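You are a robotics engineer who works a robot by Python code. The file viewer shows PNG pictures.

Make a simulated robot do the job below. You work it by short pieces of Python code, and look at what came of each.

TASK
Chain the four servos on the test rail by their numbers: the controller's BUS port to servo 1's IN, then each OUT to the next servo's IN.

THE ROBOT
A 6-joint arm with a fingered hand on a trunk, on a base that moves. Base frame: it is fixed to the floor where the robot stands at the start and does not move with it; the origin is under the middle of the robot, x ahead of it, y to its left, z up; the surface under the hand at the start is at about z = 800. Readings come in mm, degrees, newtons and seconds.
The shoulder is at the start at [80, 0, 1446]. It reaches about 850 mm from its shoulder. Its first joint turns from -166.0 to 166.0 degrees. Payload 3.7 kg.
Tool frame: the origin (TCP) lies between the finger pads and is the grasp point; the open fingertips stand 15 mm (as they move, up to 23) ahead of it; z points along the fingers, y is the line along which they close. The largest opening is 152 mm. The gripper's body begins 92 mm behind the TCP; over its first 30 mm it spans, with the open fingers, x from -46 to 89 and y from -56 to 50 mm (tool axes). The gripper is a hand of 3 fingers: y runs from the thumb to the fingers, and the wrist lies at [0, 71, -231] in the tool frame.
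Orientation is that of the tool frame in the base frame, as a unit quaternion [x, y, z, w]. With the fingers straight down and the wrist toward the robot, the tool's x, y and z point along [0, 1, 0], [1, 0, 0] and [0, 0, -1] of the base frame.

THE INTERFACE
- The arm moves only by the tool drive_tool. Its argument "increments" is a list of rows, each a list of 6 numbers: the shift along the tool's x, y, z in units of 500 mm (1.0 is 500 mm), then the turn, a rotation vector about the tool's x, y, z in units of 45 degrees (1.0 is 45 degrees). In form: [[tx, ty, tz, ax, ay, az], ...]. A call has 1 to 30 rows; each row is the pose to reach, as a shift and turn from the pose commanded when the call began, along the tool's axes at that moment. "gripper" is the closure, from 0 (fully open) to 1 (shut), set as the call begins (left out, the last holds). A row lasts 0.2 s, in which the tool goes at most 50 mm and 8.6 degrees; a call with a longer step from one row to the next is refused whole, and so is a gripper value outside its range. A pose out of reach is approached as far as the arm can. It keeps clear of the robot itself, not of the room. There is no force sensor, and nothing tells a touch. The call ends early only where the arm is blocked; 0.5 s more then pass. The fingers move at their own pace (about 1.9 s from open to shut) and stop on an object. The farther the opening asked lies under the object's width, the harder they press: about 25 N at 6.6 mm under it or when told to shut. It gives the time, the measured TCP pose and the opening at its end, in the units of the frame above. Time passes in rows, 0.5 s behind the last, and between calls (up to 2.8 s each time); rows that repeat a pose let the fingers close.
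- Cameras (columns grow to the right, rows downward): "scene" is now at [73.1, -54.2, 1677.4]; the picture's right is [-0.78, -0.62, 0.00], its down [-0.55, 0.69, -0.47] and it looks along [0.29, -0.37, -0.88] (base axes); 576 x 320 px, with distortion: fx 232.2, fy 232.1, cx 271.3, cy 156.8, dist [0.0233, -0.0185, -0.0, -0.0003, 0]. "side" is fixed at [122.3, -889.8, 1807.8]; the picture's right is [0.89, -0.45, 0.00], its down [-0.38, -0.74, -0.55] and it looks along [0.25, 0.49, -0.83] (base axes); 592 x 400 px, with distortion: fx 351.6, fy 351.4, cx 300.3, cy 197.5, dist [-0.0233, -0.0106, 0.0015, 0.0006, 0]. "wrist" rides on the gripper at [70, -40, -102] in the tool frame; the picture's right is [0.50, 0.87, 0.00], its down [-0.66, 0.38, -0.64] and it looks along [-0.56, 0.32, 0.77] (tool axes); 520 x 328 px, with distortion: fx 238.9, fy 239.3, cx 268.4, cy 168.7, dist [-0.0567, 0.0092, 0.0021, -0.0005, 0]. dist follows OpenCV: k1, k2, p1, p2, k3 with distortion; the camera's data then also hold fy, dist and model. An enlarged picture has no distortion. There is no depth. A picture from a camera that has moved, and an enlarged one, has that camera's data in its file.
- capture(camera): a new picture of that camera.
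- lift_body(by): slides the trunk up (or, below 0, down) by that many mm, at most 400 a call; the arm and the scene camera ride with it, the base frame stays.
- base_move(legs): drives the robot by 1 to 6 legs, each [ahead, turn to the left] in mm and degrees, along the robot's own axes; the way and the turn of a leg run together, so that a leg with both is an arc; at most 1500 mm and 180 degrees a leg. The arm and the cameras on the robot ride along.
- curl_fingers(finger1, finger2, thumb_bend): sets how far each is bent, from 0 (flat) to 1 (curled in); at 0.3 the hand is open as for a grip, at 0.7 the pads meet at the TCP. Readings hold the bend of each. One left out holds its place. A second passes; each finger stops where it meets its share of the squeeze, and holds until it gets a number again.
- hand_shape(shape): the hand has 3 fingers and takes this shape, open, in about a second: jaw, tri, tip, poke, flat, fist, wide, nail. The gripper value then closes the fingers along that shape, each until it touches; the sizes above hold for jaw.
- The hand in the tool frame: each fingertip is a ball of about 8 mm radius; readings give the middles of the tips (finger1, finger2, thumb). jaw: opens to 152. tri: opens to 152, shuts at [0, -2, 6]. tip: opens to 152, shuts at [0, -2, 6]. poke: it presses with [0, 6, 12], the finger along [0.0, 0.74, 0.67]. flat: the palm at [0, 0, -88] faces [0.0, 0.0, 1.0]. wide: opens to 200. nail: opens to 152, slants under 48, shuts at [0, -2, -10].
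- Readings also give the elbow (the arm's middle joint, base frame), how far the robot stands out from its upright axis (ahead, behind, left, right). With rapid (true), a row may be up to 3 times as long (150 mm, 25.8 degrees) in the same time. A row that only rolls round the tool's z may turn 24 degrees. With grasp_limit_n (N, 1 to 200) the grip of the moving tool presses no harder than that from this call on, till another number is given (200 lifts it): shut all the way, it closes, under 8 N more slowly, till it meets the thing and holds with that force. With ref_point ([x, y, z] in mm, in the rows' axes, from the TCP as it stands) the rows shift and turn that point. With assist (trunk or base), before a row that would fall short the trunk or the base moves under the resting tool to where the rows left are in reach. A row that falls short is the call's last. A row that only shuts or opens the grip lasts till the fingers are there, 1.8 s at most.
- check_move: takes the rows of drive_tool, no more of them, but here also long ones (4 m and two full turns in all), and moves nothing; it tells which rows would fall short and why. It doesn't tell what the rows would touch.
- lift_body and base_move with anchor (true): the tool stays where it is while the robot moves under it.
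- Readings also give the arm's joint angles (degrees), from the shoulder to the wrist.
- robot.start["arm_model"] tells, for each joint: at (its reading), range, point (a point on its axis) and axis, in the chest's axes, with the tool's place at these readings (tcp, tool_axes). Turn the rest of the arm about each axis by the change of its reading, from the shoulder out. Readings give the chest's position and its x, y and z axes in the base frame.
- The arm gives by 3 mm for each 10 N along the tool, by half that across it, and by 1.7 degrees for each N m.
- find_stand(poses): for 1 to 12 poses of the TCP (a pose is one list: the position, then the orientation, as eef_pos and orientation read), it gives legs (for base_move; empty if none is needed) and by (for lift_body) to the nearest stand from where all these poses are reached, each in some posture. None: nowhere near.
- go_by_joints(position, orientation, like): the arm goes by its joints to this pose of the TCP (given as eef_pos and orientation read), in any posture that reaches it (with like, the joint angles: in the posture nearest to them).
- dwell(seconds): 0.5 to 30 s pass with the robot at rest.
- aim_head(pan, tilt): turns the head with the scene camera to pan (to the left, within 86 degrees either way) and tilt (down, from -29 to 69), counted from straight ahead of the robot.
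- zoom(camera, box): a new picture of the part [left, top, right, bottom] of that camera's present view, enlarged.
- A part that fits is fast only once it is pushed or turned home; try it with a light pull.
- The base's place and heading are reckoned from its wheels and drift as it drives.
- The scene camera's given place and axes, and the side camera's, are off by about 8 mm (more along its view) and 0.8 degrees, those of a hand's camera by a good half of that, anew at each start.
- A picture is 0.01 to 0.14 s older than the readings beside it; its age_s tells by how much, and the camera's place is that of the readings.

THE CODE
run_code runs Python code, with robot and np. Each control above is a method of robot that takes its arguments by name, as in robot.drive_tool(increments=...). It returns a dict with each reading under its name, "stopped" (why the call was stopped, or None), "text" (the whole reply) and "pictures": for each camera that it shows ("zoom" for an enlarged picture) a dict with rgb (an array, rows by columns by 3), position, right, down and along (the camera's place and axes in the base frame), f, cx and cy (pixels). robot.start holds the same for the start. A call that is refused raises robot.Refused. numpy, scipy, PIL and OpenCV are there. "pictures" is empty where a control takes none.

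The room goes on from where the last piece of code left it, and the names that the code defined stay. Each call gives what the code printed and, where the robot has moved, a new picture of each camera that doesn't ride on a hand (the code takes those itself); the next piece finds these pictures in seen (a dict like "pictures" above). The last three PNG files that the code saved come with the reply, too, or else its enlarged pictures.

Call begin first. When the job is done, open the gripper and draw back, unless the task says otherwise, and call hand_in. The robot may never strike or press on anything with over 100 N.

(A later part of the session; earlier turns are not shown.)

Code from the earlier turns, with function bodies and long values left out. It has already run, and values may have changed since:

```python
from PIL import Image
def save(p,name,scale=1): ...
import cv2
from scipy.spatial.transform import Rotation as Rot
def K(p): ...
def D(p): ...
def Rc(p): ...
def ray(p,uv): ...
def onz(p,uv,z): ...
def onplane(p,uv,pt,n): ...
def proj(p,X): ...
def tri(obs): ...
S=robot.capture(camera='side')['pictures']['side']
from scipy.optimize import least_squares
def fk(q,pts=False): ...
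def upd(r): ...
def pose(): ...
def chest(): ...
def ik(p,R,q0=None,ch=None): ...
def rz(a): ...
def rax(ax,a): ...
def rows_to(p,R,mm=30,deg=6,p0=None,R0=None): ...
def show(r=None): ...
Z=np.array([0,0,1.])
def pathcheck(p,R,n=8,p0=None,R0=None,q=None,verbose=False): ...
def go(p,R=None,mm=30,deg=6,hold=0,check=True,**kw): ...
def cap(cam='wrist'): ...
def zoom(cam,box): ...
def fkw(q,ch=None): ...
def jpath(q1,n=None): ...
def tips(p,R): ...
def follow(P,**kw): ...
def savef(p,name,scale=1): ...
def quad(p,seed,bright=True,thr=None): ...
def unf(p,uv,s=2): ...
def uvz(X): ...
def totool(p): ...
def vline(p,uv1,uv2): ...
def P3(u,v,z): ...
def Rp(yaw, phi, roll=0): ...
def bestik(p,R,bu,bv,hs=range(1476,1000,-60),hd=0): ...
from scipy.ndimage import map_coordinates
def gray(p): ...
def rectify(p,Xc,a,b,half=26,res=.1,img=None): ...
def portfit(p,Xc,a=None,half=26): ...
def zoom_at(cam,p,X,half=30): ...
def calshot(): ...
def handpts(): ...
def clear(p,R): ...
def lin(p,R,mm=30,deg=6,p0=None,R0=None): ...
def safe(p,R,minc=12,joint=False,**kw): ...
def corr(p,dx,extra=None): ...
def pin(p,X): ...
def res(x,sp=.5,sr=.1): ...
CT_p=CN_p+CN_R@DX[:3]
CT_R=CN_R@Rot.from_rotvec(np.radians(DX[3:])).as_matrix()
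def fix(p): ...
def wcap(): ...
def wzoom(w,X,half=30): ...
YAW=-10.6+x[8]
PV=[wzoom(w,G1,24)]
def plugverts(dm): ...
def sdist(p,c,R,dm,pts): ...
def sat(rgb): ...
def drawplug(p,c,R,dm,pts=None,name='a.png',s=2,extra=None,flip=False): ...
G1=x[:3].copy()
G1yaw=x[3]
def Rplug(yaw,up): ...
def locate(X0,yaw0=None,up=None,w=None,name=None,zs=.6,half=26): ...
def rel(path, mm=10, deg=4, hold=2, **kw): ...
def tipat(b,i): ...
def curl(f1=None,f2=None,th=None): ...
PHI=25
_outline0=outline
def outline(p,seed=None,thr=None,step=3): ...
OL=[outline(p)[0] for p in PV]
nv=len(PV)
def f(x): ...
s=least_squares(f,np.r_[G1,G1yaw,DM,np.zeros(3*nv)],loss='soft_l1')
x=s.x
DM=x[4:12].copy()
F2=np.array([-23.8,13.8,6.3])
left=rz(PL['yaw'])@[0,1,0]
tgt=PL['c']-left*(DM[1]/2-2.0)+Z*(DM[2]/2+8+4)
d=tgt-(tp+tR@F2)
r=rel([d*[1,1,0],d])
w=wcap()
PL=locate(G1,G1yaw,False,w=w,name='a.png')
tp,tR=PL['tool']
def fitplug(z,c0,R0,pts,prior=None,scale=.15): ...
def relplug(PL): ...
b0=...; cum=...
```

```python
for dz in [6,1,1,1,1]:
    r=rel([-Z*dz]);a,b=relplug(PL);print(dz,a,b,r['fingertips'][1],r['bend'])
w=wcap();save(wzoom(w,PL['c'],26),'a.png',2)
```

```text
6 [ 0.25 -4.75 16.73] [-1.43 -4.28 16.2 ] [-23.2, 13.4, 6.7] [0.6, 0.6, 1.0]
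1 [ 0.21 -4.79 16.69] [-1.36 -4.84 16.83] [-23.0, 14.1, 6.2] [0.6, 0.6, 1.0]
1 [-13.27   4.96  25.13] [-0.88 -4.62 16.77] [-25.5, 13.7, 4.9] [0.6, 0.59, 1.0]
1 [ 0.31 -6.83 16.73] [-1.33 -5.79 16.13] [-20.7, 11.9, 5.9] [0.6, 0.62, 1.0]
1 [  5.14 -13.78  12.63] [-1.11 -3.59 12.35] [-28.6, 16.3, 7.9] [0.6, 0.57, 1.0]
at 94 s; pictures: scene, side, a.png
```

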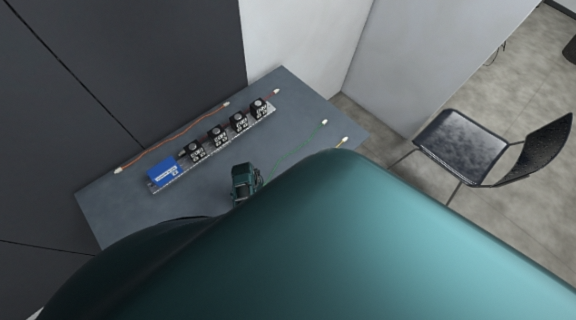

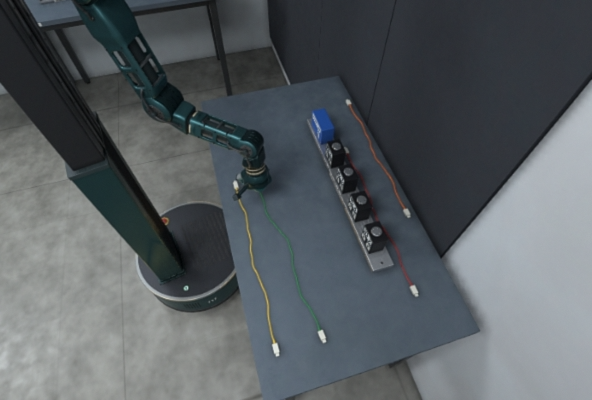

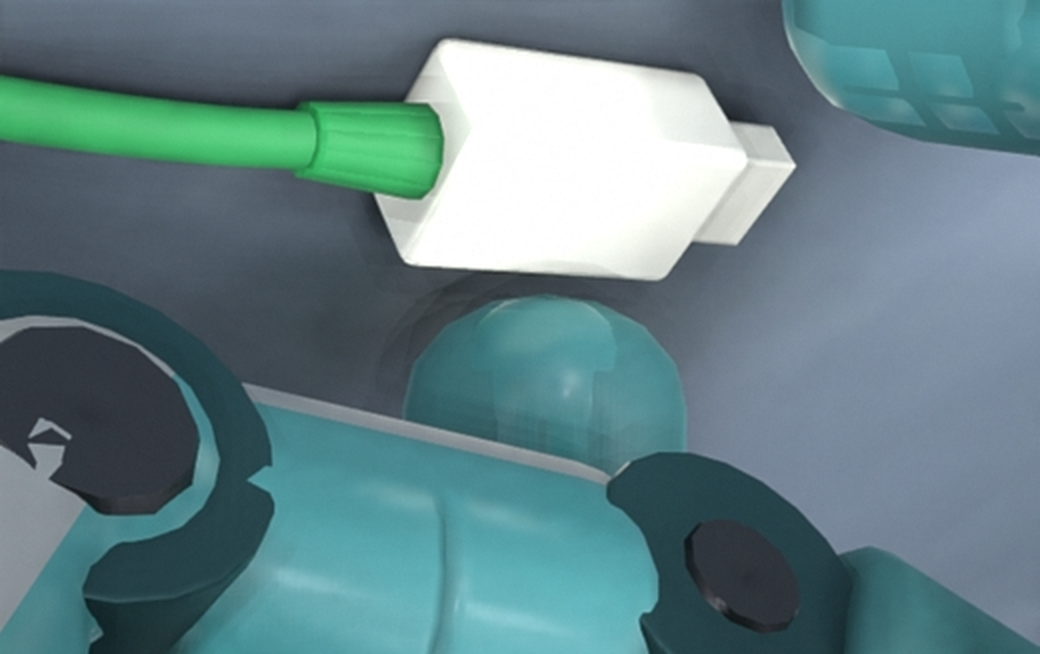

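```python
r=upd(robot.dwell(seconds=.5));show();print(r['fingertips'],r['bend'])
r=rel([Z*3]);show();print(r['fingertips'],r['bend'])
r=rel([Z*17]);show();print(r['fingertips'],r['bend'])
PL=locate(PL['c']+left*8,PL['yaw'],False)
FI=[]
curl(.5,.5,.7);curl(th=.5)
for b in [.5,.6,.66]:
    r=curl(b,b,b);r=upd(robot.dwell(seconds=.5));print(r['fingertips']);w=wcap();FI.append((w,np.array(r['fingertips']),fix(zoom('wrist',[170,70,370,215]))))
def tt(p):
    q=dict(p);q['position']=CT_p;q['right'],q['down'],q['along']=CT_R.T;return q
for i,(w,ft,z) in enumerate(FI):
    im=cv2.resize(z['rgb'].astype('uint8'),None,fx=2,fy=2,interpolation=cv2.INTER_CUBIC);zt=tt(z)
    for t in ft:
        uv=pin(zt,t);d=(t-CT_p)@CT_R[:,2];cv2.circle(im,tuple(np.round(uv*2+.5).astype(int)),int(round(2*8*z['f']/d)),(255,0,0),1,cv2.LINE_AA)
    Image.fromarray(im).save('abc'[i]+'.png')
```

```text
t 94.0 pos [315.3, -192.5, 815.7] q [0.045, 0.976, 0.215, 0.012] open 39.3 J [44.1, 6.4, 0.0, 72.3, -12.3, -69.5, -125.4] chest [-0.0, 0.8, 1475.9]
[[24.3, 13.8, 6.9], [-22.4, 13.8, 6.5], [-0.2, 29.9, -40.8]] [0.6, 0.6, 1.0]
t 94.7 pos [316.4, -192.2, 819.2] q [0.045, 0.976, 0.215, 0.012] open 39.3 J [44.1, 6.3, 0.0, 73.0, -12.3, -70.0, -125.5] chest [-0.0, 0.8, 1475.9]
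[[24.3, 13.8, 6.9], [-22.4, 13.8, 6.5], [-0.2, 29.9, -40.8]] [0.6, 0.6, 1.0]
t 95.6 pos [317.3, -191.1, 835.0] q [0.045, 0.976, 0.215, 0.012] open 39.3 J [44.0, 5.5, 0.0, 78.0, -12.0, -74.1, -126.3] chest [-0.0, 0.8, 1475.9]
[[24.3, 13.8, 6.9], [-22.4, 13.8, 6.5], [-0.2, 29.9, -40.8]] [0.6, 0.6, 1.0]
plug [ 346.76 -124.77  804.24] yaw(table) 98.0 flat cost [(np.float64(0.007), False)] 154
[[39.7, 23.3, 6.3], [-39.5, 22.7, 6.1], [0.5, -45.7, 6.6]]
[[24.0, 14.0, 5.9], [-24.1, 13.9, 5.0], [-0.1, -27.0, 5.8]]
[[13.6, 8.3, 5.9], [-14.2, 7.9, 7.4], [-0.5, -16.1, 5.9]]
at 102 s; pictures: scene, side, a.png, b.png, c.png
```

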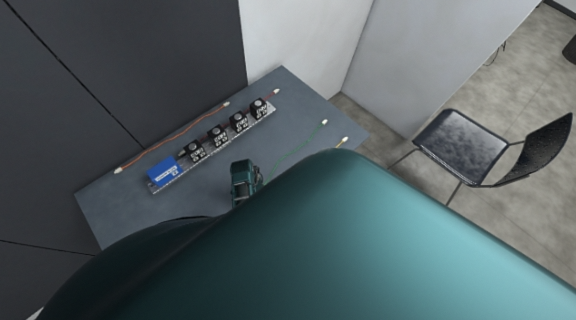

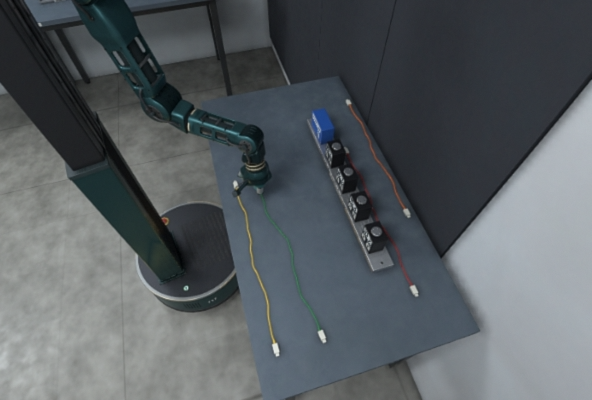

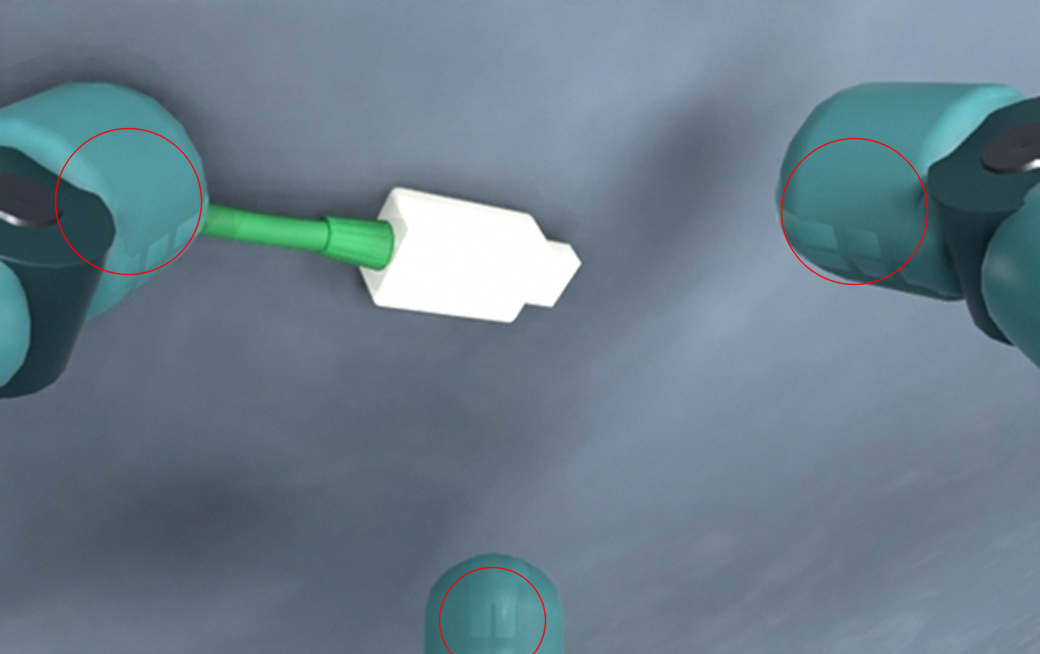

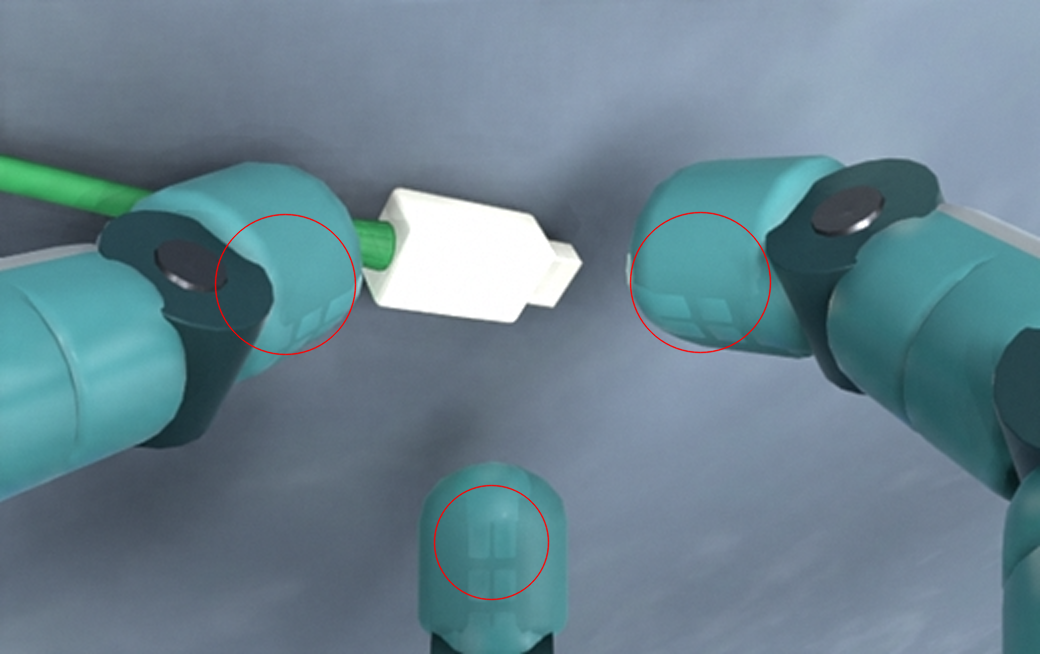

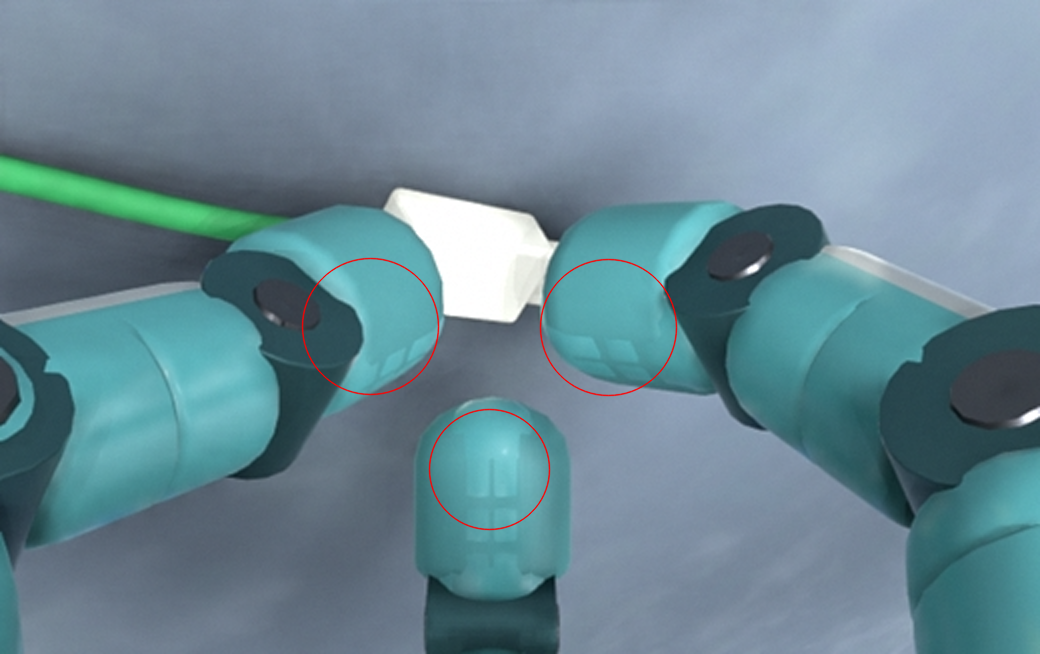

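```python
DV=[np.array([.866,.5,0]),np.array([-.866,.5,0]),np.array([0,-1.,0])]
data=[]
for (w,ft,z),r0 in zip(FI,[45.7,27.5,16.1]):
    zt=tt(z);rgb=cv2.GaussianBlur(z['rgb'].astype(np.float32),(0,0),.8);g=(rgb[...,1]-rgb[...,0])/(rgb[...,1]+5)
    for i,rng in [(0,(-105,-250)),(1,(-170,-10)),(2,(-100,50))]:
        c=DV[i]*(r0+2.6)+[0,0,9.1];uv=pin(zt,c);rad=10.5*z['f']/((c-CT_p)@CT_R[:,2])
        for a in np.radians(np.linspace(*rng,25)):
            n=np.array([np.cos(a),np.sin(a)]);ks=np.arange(rad-9,rad+9,.25);x=uv+ks[:,None]*n;pr=map_coordinates(g,x.T[::-1],order=1);d=-np.diff(pr)
            if pr[0]-pr[-1]<.15:continue
            wv=np.clip(d-d.max()*.5,0,None);data.append((i,r0,ray(zt,wv@((x[1:]+x[:-1])/2)/wv.sum())[1],np.degrees(a)))
def f(x):
    o=[]
    for i,r0,d,a in data:
        c=DV[i]*(r0+x[0])+[0,0,x[1]]-CT_p-CT_R[:,0]*x[3];o.append(np.linalg.norm(c-d*(c@d))-x[2])
    return np.array(o)
s=least_squares(f,[2.6,9.1,10.5,0],loss='soft_l1',f_scale=.3);print(s.x)
for i in range(3): print(i,[(int(a),round(e,1)) for (j,r0,d,a),e in zip(data,s.fun.tolist()) if j==i and r0==27.5])
```

```text
[ 3.25  8.7  10.84 -0.32]
0 [(-105, 0.3), (-111, 0.4), (-117, 0.3), (-123, 0.3), (-129, 0.4), (-135, 0.2), (-141, 0.1), (-147, 0.0), (-153, 0.1), (-159, -0.0), (-165, -0.1), (-171, -0.1), (-177, -0.3), (-183, -0.4), (-189, -0.3), (-195, -0.1), (-201, 0.2), (-207, 0.2), (-213, 0.1), (-219, 0.1), (-225, 0.0), (-231, -0.2), (-237, -0.4), (-243, -0.4), (-250, -0.6)]
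1 [(-170, 0.3), (-163, 0.3), (-156, 0.5), (-150, 0.6), (-143, 0.5), (-136, 0.5), (-130, 0.5), (-123, 0.3), (-116, 0.2), (-110, 0.2), (-103, 0.1), (-96, 0.1), (-90, 0.1), (-83, 0.0), (-76, -0.0), (-70, 0.1), (-63, 0.0), (-56, -0.0), (-50, 0.1), (-43, 0.2), (-36, 0.2), (-29, 0.2), (-23, 0.2), (-16, -0.0), (-10, -0.1)]
2 [(-100, -0.3), (-93, -0.4), (-87, -0.3), (-81, -0.2), (-75, -0.1), (-68, 0.0), (-62, 0.0), (-56, 0.2), (-50, 0.3), (-43, 0.2), (-37, 0.4), (-31, 0.5), (-25, 0.7), (12, 0.7), (18, 0.4), (25, 0.9), (31, 0.8), (37, 0.7), (43, 0.5), (50, 0.5)]
at 102 s; pictures: none, as the robot has not moved
```

```python
RHO=10.5
def sph(i,r): return DV[i]*(r+3.2)+[0,0,8.7]
curl(.55,.55,.7);curl(th=1.0);curl(th=1.0);r=curl(.6,.6);print(r['fingertips'])
def see(PL,up=None,name=None):
    w=wcap();z=wzoom(w,PL['c'],26);pts,m=outline(z,proj(z,PL['c']))
    c,R,s=fitplug(z,PL['c'],PL['R'],pts,lambda c,R,x:np.r_[x[3:5]/.1,x[:3]/5],.6)
    c,R,s=fitplug(z,c,R,pts,lambda c,R,x:np.r_[x[3:5]/.1,x[:3]/5])
    if name: drawplug(z,c,R,DM,pts,name)
    q=dict(PL);q.update(c=c,R=R,tool=z['tool'],yaw=np.degrees(np.arctan2(R[1,0],R[0,0])),cost=s.cost/len(pts),n=len(pts));return q
def inplug(PL,Xt): tp,tR=PL['tool'];return rz(PL['yaw']).T@(tp+tR@Xt-PL['c'])
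S2=sph(1,27.5)
PL=locate(PL['c'],PL['yaw'],False);Ry=rz(PL['yaw'])
safe(PL['c']+Ry@[0,-4.4,23]-Rp(PL['yaw']-YAW,PHI)@S2,Rp(PL['yaw']-YAW,PHI),minc=3)
for k in range(2):
    PL=see(PL);b=inplug(PL,S2);print(b,PL['cost'])
    rel([Ry@(np.array([0,-4.4,20-k*2])-b)])
PL=see(PL,name='a.png');b=inplug(PL,S2);print(b,PL['cost'])
d0=np.array([0,-4.4,14.5])-b;d0[0]=0
r=rel([Ry@d0,Ry@(d0+[0,-9,.6]),Ry@(d0+[0,-22,.6])],mm=1.5);show();print(r['fingertips'])
w=wcap();save(wzoom(w,PL['c']+Ry@[0,-10,0],30),'b.png',2)
```

```text
[[23.8, 13.8, 5.6], [-23.7, 13.6, 5.9], [0.2, 30.5, -39.9]]
plug [ 346.7  -124.52  804.39] yaw(table) 98.2 flat cost [(np.float64(0.007), False)] 143
[-1.58 -4.82 24.77] 0.013785205675122383
[ 1.36 -3.2  19.61] 0.3662575043616136
[-0.95 -4.03 18.01] 0.5769814528423792
t 112.6 pos [318.5, -200.3, 819.9] q [0.015, 0.976, 0.219, 0.003] open 39.3 J [44.6, 8.4, 0.0, 70.4, -11.6, -69.2, -129.6] chest [0.2, -0.5, 1474.0]
[[23.8, 13.8, 5.6], [-24.1, 14.2, 7.4], [0.2, 30.5, -39.9]]
at 113 s; pictures: scene, side, a.png, b.png
```

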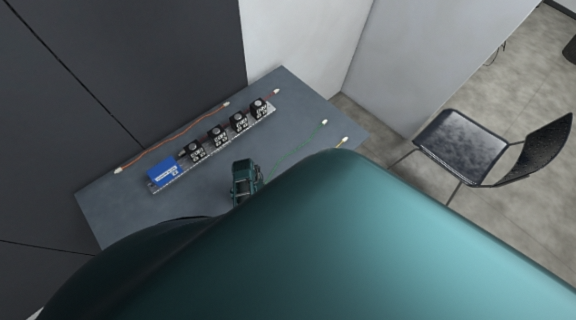

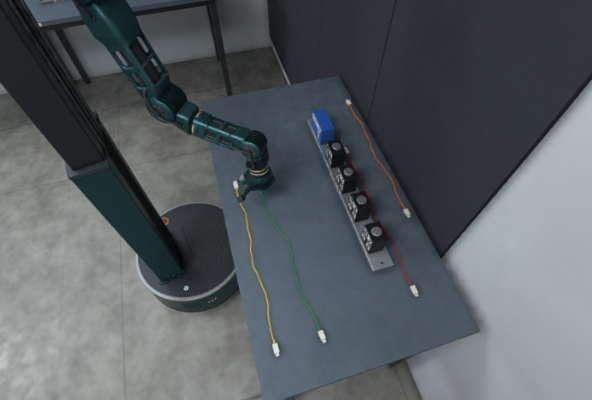

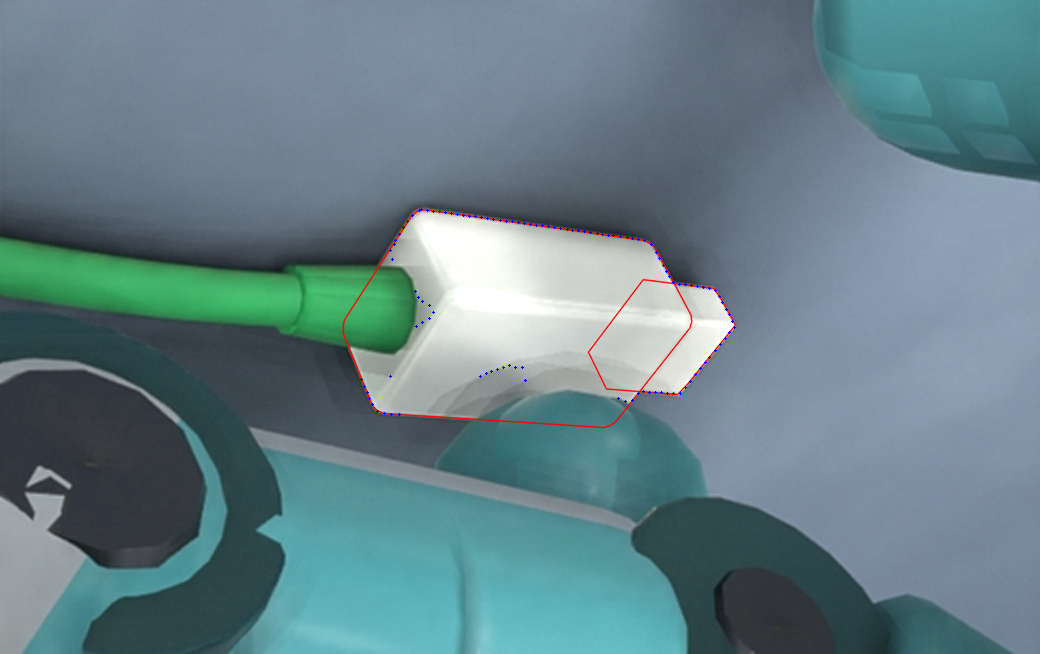

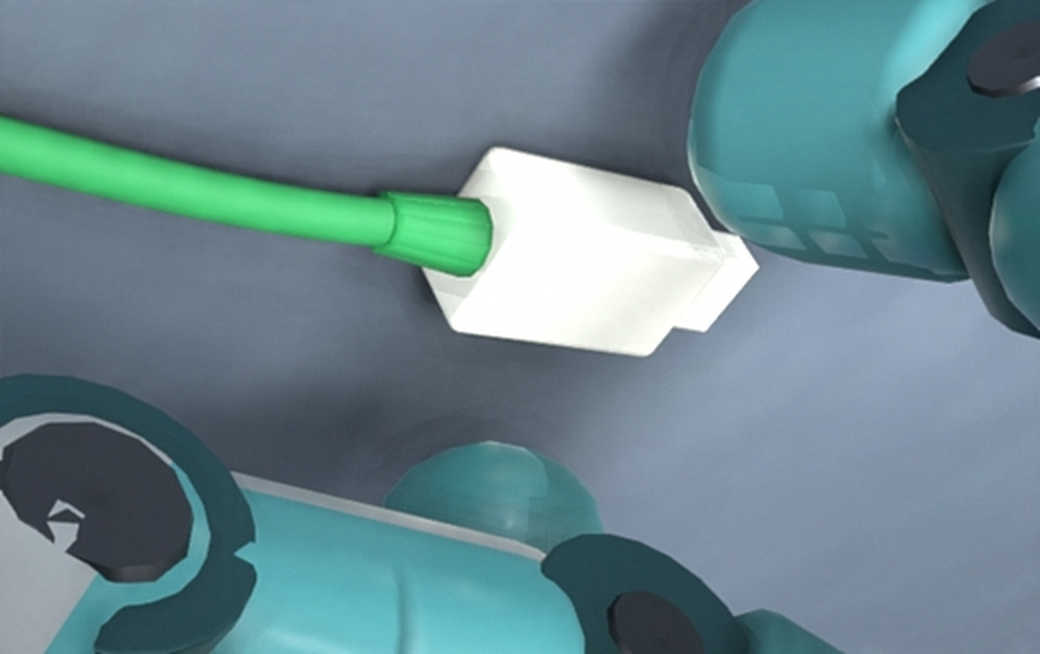

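```python
c_old=PL['c'].copy();rel([Z*6]);PL=locate(PL['c'],PL['yaw'],False);print(Ry.T@(PL['c']-c_old));Ry=rz(PL['yaw'])
def hover(PL,tgt,S_,n=2,tol=.6):
    for k in range(n+1):
        PL=see(PL);b=inplug(PL,S_)
        if k==n or np.abs((np.array(tgt)-b)*[.4,1,.4]).max()<tol: break
        rel([rz(PL['yaw'])@(np.array(tgt)-b)])
    print('hover',b,round(PL['cost'],2));return PL,b
PL,b=hover(PL,[0,-3.5,19],S2,3)
def montage(ims,name,cols=3):
    ims=list(ims)
    while len(ims)%cols: ims.append(ims[0]*0)
    Image.fromarray(np.vstack([np.hstack(ims[i:i+cols]) for i in range(0,len(ims),cols)]).astype('uint8')).save(name)
ims=[]
for mv in [(0,0,14.3-b[2]),(0,-3,0),(0,-3,0),(0,-3,0),(0,-3,0),(0,-3,0)]:
    r=rel([Ry@np.array(mv,float)],mm=1.5,hold=0);z=zoom('wrist',[215,120,315,185]);ims.append(z['rgb']);a,B=pose();print(Ry.T@(a+B@S2-PL['c']),r['fingertips'][1])
montage(ims,'a.png')
```

```text
plug [ 348.08 -123.61  804.83] yaw(table) 97.8 flat cost [(np.float64(0.008), False)] 126
[ 1.05 -1.84  0.14]
hover [-0.38 -3.54 19.32] 0.37
[-2.29 -3.54 15.14] [-24.7, 14.5, 5.7]
[-0.9  -5.89 16.84] [-23.3, 12.6, 7.1]
[-0.36 -9.16 13.79] [-24.7, 15.0, 5.2]
[ -2.58 -11.15  16.09] [-24.1, 14.0, 5.7]
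[ -1.58 -16.22  14.29] [-24.1, 14.0, 5.7]
[ -1.48 -18.71  16.09] [-24.1, 14.0, 5.7]
at 120 s; pictures: scene, side, a.png
```

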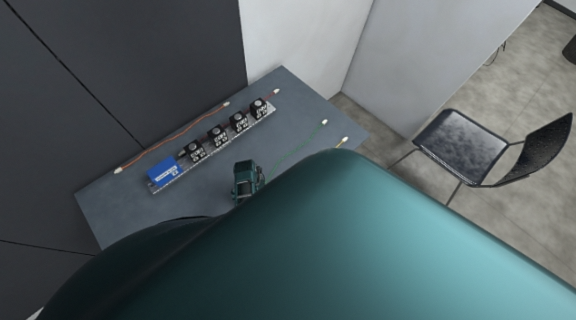

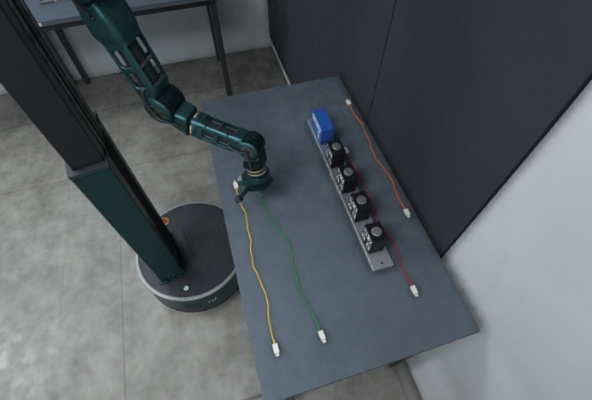

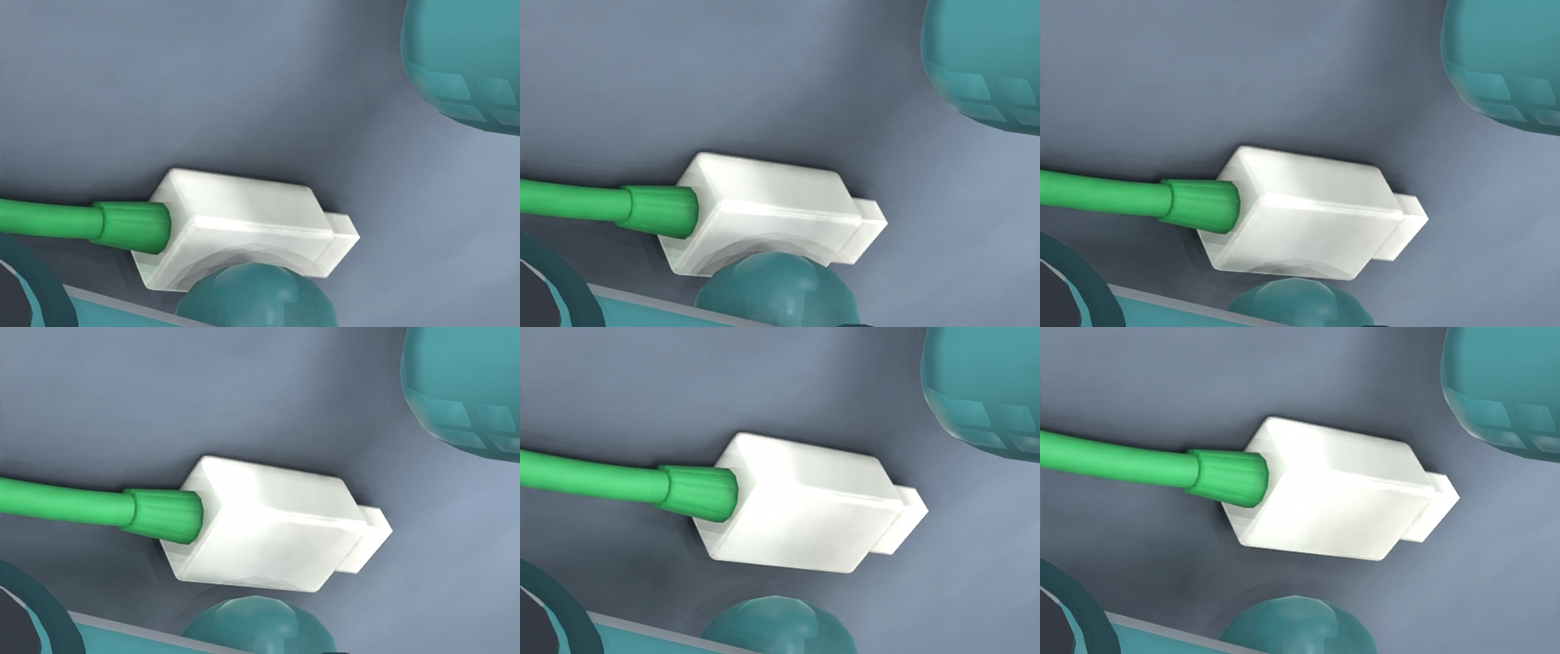

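```python
rel([Z*25]);r=upd(robot.hand_shape(shape='poke'));r=upd(robot.dwell(seconds=1.5));print(r['fingertips'],r['bend'],r['opening'])
w=wcap();save(w,'a.png',2)
r=upd(robot.hand_shape(shape='jaw'));r=upd(robot.drive_tool(increments=[[0]*6]*8,gripper=1.0));print(r['fingertips'],r['bend'],r['opening']);print(clear(*pose()))
```

```text
[[17.4, 10.5, -33.6], [-15.9, 10.3, -33.5], [-0.5, -0.2, 5.8]] [0.78, 0.78, 0.89] 0.0
[[6.4, 2.2, 6.0], [-4.0, 3.4, 5.5], [0.2, -5.6, 5.7]] [0.71, 0.71, 0.7] 0.1
[ 29.07 221.12 426.18]
at 131 s; pictures: scene, side, a.png
```

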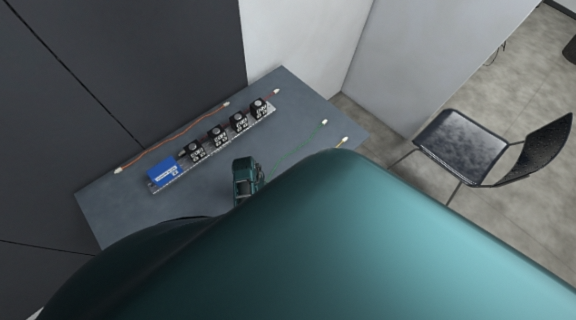

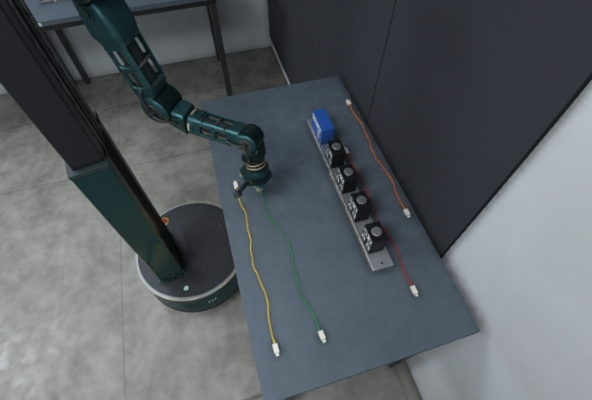

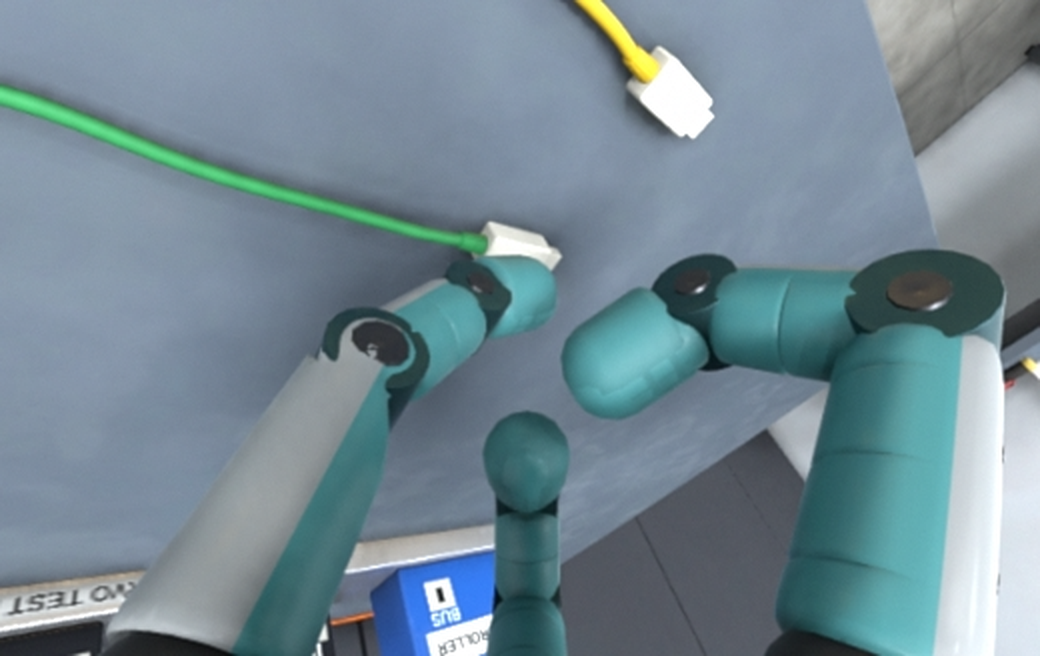

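```python
r=upd(robot.hand_shape(shape='poke'));r=upd(robot.dwell(seconds=1.));print(r['fingertips'])
SP=np.array([0,-3.2,8.7])
R=Rp(PL['yaw']-YAW,10)
safe(PL['c']+Ry@[0,-25,35]-R@SP,R,minc=3)
PL=locate(PL['c'],PL['yaw'],False);Ry=rz(PL['yaw'])
b=inplug(PL,SP);print(b)
rel([Ry@(np.array([0,-2,19])-b)*[1,1,0],Ry@(np.array([0,-2,19])-b)])
PL2=see(PL,name='a.png');print(inplug(PL2,SP),PL2['cost'],PL2['n'],Ry.T@(PL2['tool'][0]+PL2['tool'][1]@SP-PL['c']))
for dz in [2,1,1,1,0,0,1,0,0]:
    r=rel([-Z*dz],hold=1);w=wcap();tp,tR=w['tool'];print(dz,Ry.T@(tp+tR@SP-PL['c']),r['fingertips'][2])
save(zoom('wrist',[215,110,315,175]),'b.png',2)
```

```text
[[17.1, 9.5, -32.9], [-17.1, 10.1, -34.2], [0.3, -0.3, 6.5]]
plug [ 349.29 -123.1   804.86] yaw(table) 99.0 flat cost [(np.float64(0.011), False)] 145
[  0.24 -24.62  34.94]
[ 0.26 -1.49 17.53] 0.016478785306980267 87 [-0.7  -0.14 16.82]
2 [-1.61 -1.24 14.48] [0.3, -0.3, 6.5]
1 [-2.23 -1.68 14.35] [0.3, -0.3, 6.5]
1 [-2.24 -1.71 14.59] [0.3, -0.3, 6.5]
1 [-2.36 -0.82 11.63] [0.4, -0.2, 5.6]
0 [-2.47 -1.04 11.73] [0.4, -0.2, 5.6]
0 [-2.52 -1.09 11.73] [0.4, -0.2, 5.6]
1 [-2.47 -1.04 11.63] [0.4, -0.2, 5.6]
0 [-2.47 -1.04 11.63] [0.4, -0.2, 5.6]
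0 [-2.47 -1.04 11.63] [0.4, -0.2, 5.6]
at 141 s; pictures: scene, side, a.png, b.png
```

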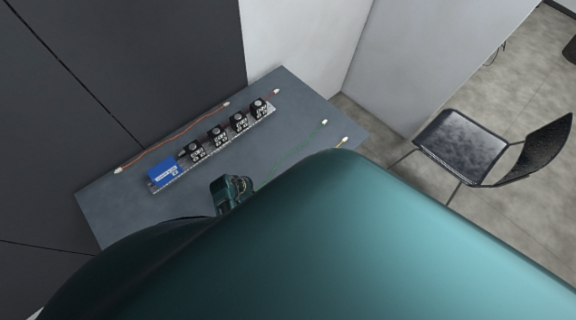

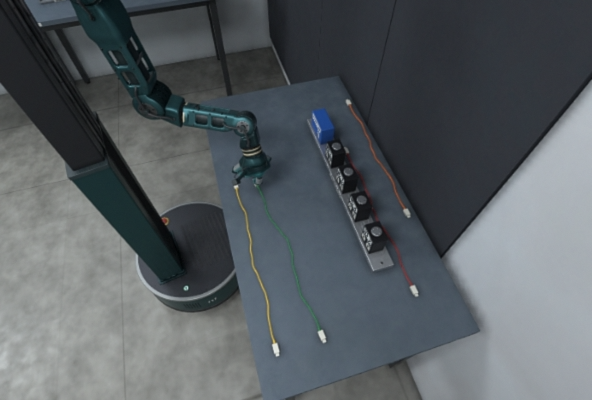

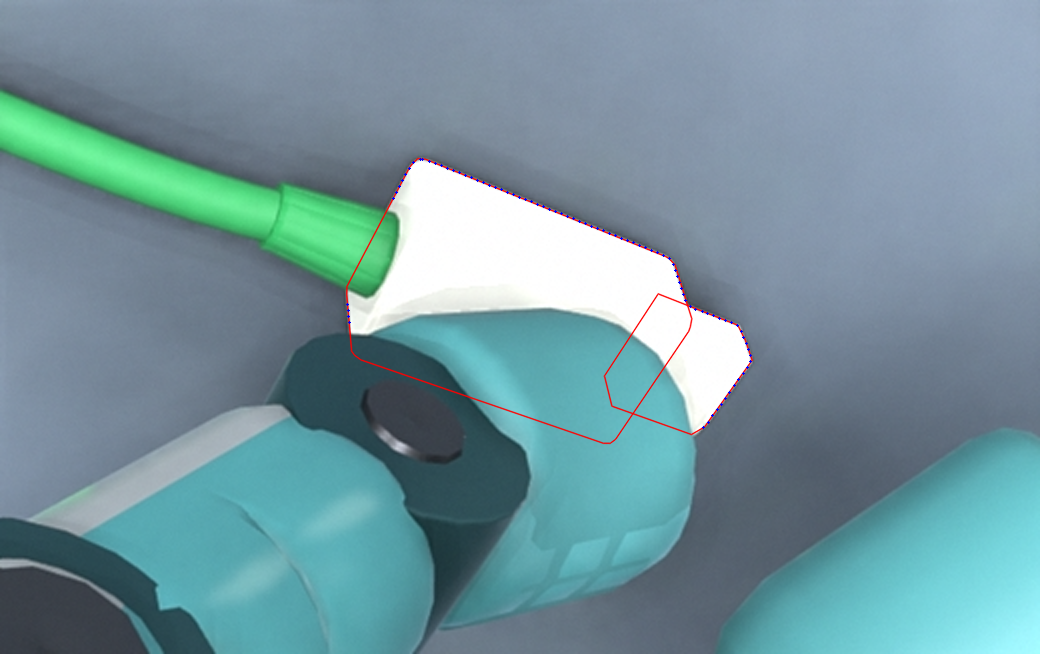

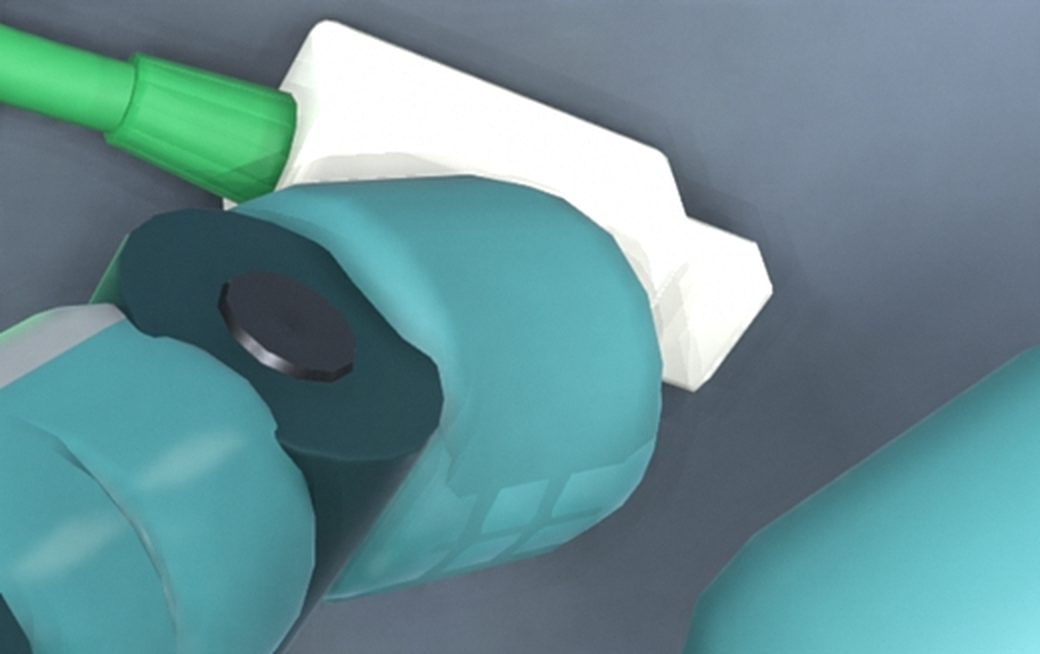

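```python
rel([Z*7]);PL,b=hover(PL,[1,-4.2,18],SP,3)
ims=[]
for mv in [(0,0,12.8-b[2]),(0,-3,0),(0,-3,0),(0,-3,.3),(0,-3,.3),(0,-3,0)]:
    r=rel([Ry@np.array(mv,float)],mm=1.5,hold=0);z=zoom('wrist',[215,110,315,175]);ims.append(z['rgb']);a,B=pose();print(Ry.T@(a+B@SP-PL['c']),r['fingertips'][2])
montage(ims,'a.png')
```

```text
hover [ 0.79 -4.24 18.24] 0.81
[-0.41 -4.12 14.52] [0.4, -0.2, 5.6]
[-0.35 -7.2  13.22] [0.4, -0.2, 5.6]
[-0.72 -9.1  13.72] [0.4, -0.2, 5.6]
[  1.56 -13.89  14.52] [0.4, -0.2, 5.6]
[  1.19 -15.39  13.42] [0.4, -0.2, 5.6]
[  1.24 -18.68  14.32] [0.4, -0.2, 5.6]
at 147 s; pictures: scene, side, a.png
```

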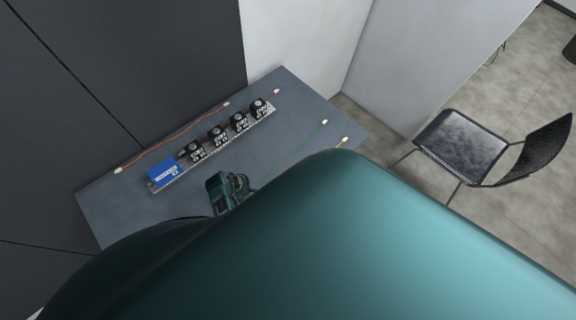

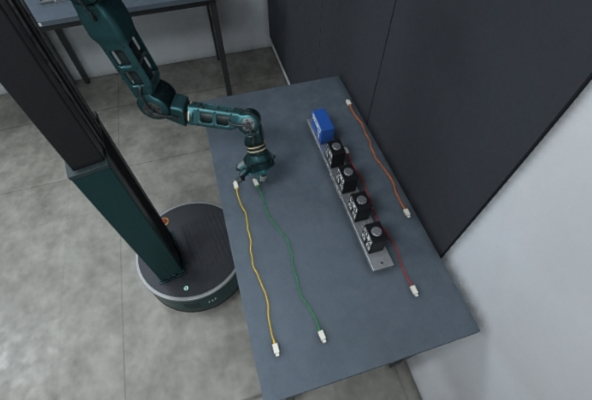

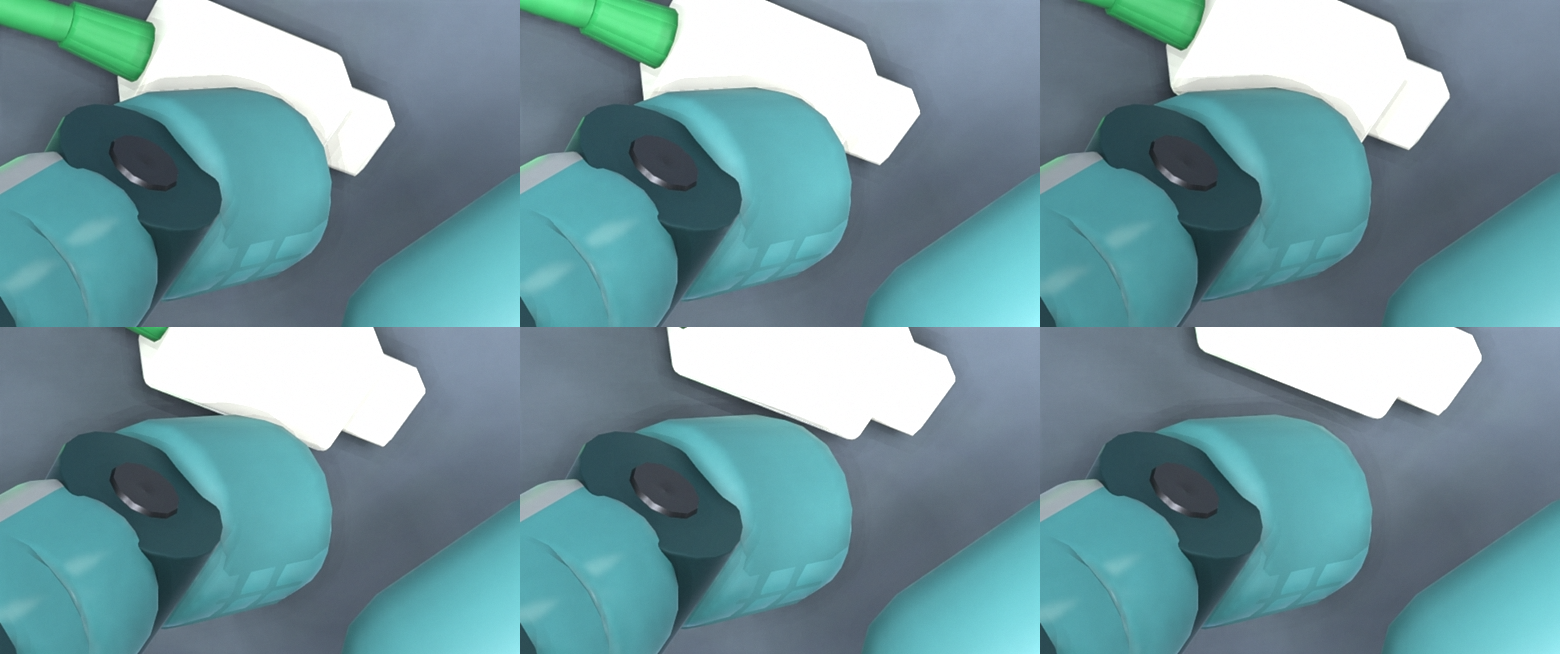

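```python
rel([Z*5,Z*5+Ry@[0,14.5,0]]);PL,b=hover(PL,[1,-4.2,17],SP,3)
ims=[]
for mv in [(0,0,10.3-b[2]),(0,-3,0),(0,-3,0),(0,-3,.3),(0,-3,.3),(0,-3,0)]:
    r=rel([Ry@np.array(mv,float)],mm=1.5,hold=0);z=zoom('wrist',[205,95,325,170]);ims.append(z['rgb']);a,B=pose();print(Ry.T@(a+B@SP-PL['c']),r['fingertips'][2])
montage(ims,'a.png')
```

```text
hover [ 1.18 -4.59 17.01] 0.02
[ 0.01 -5.27 10.77] [-0.3, 0.5, 4.9]
[-0.27 -5.76  9.87] [-0.4, 0.9, 6.0]
[ 0.56 -8.04 12.07] [-0.4, -0.5, 5.7]
[  1.04 -12.95  12.37] [-0.4, -0.5, 5.7]
[  0.82 -17.86  11.07] [-0.2, -1.0, 5.7]
[ -0.75 -19.17   9.27] [-0.3, -2.0, 7.5]
at 155 s; pictures: scene, side, a.png
```

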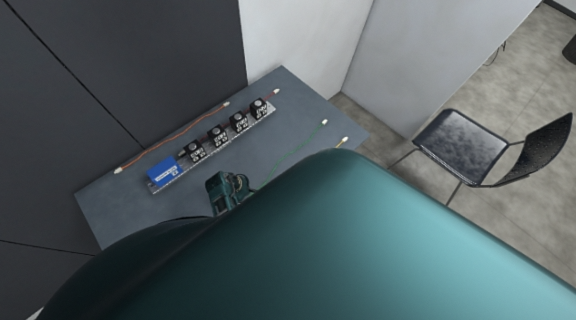

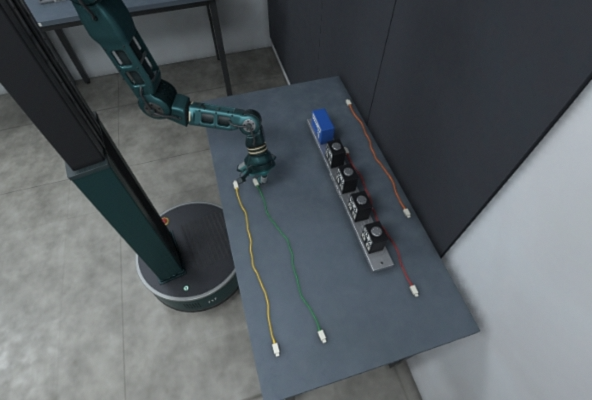

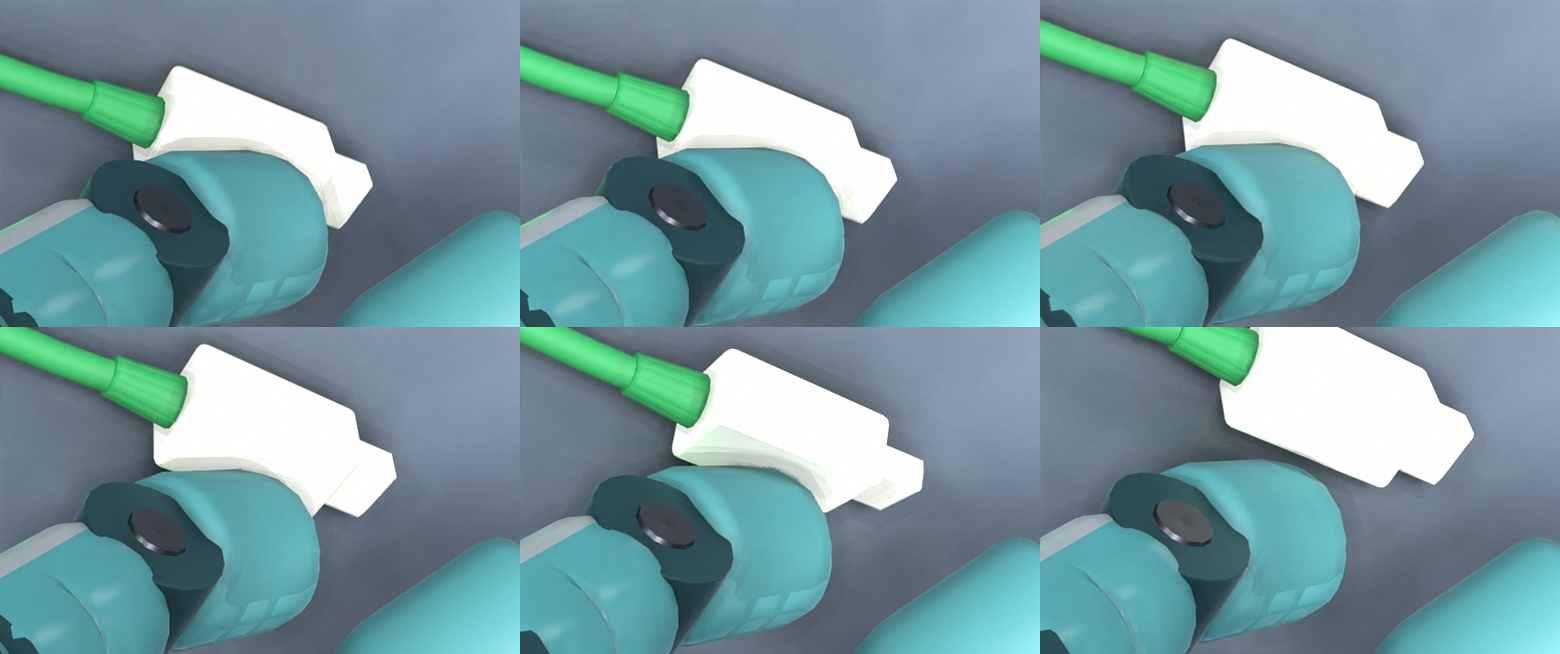

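```python
rel([Z*20]);PL=locate(PL['c'],PL['yaw']);Ry=rz(PL['yaw'])
SP=np.array([0,-1.5,7.])
R=Rp(PL['yaw']-YAW,10,-30)
for ro in (-30,0,35): print(ik(PL['c']+Z*15,Rp(PL['yaw']-YAW,10,ro)))
safe(PL['c']+Ry@[0,-1.5,26]-R@SP,R,minc=3)
PL,b=hover(PL,[0,-1.5,21],SP,3)
for dz in [2,1,1,1,1,1,1]:
    r=rel([-Z*dz],hold=1);P2=see(PL);tp,tR=P2['tool'];print(dz,inplug(P2,SP),round(P2['cost'],2),Ry.T@(tp+tR@SP-PL['c']),r['fingertips'][2])
P2=see(PL,name='a.png')
```

```text
plug [ 348.51 -124.27  804.38] yaw(table) 97.9 flat cost [(np.float64(0.016), False), (np.float64(1.438), True)] 145
(array([  50.21,  -13.73,    0.  ,   87.05,   -1.26,  -31.93, -129.09]), 4.872151552268745e-13)
(array([  32.17,   -0.09,    0.  ,   81.16,  -27.93,  -67.57, -112.33]), 2.986004333004962e-13)
(array([ 22.65,  35.84,   0.  ,  13.49, -41.57, -74.61, -99.35]), 6.8212888900042445)
hover [ 0.4  -1.48 21.9 ] 0.04
2 [ 0.36 -2.3  19.49] 0.15 [ 1.03 -3.42 18.88] [-0.2, -0.1, 5.5]
1 [ 0.24 -2.23 18.55] 0.38 [ 0.23 -2.05 17.9 ] [-0.2, -0.1, 5.5]
1 [ 0.61 -2.82 16.96] 0.54 [ 1.19 -2.08 16.52] [-0.2, -0.1, 5.5]
1 [ 0.57 -2.68 15.86] 0.68 [ 0.85 -2.74 15.4 ] [-0.2, -0.1, 5.5]
1 [ 0.03 -2.92 15.36] 0.67 [-0.24 -2.85 14.06] [-0.2, -0.1, 5.5]
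1 [-0.43 -3.05 15.04] 0.74 [-0.54 -2.76 14.01] [-0.3, 1.2, 5.5]
1 [-1.12 -3.16 14.73] 0.7 [-0.89 -3.64 14.73] [0.1, 2.4, 5.5]
at 163 s; pictures: scene, side, a.png
```

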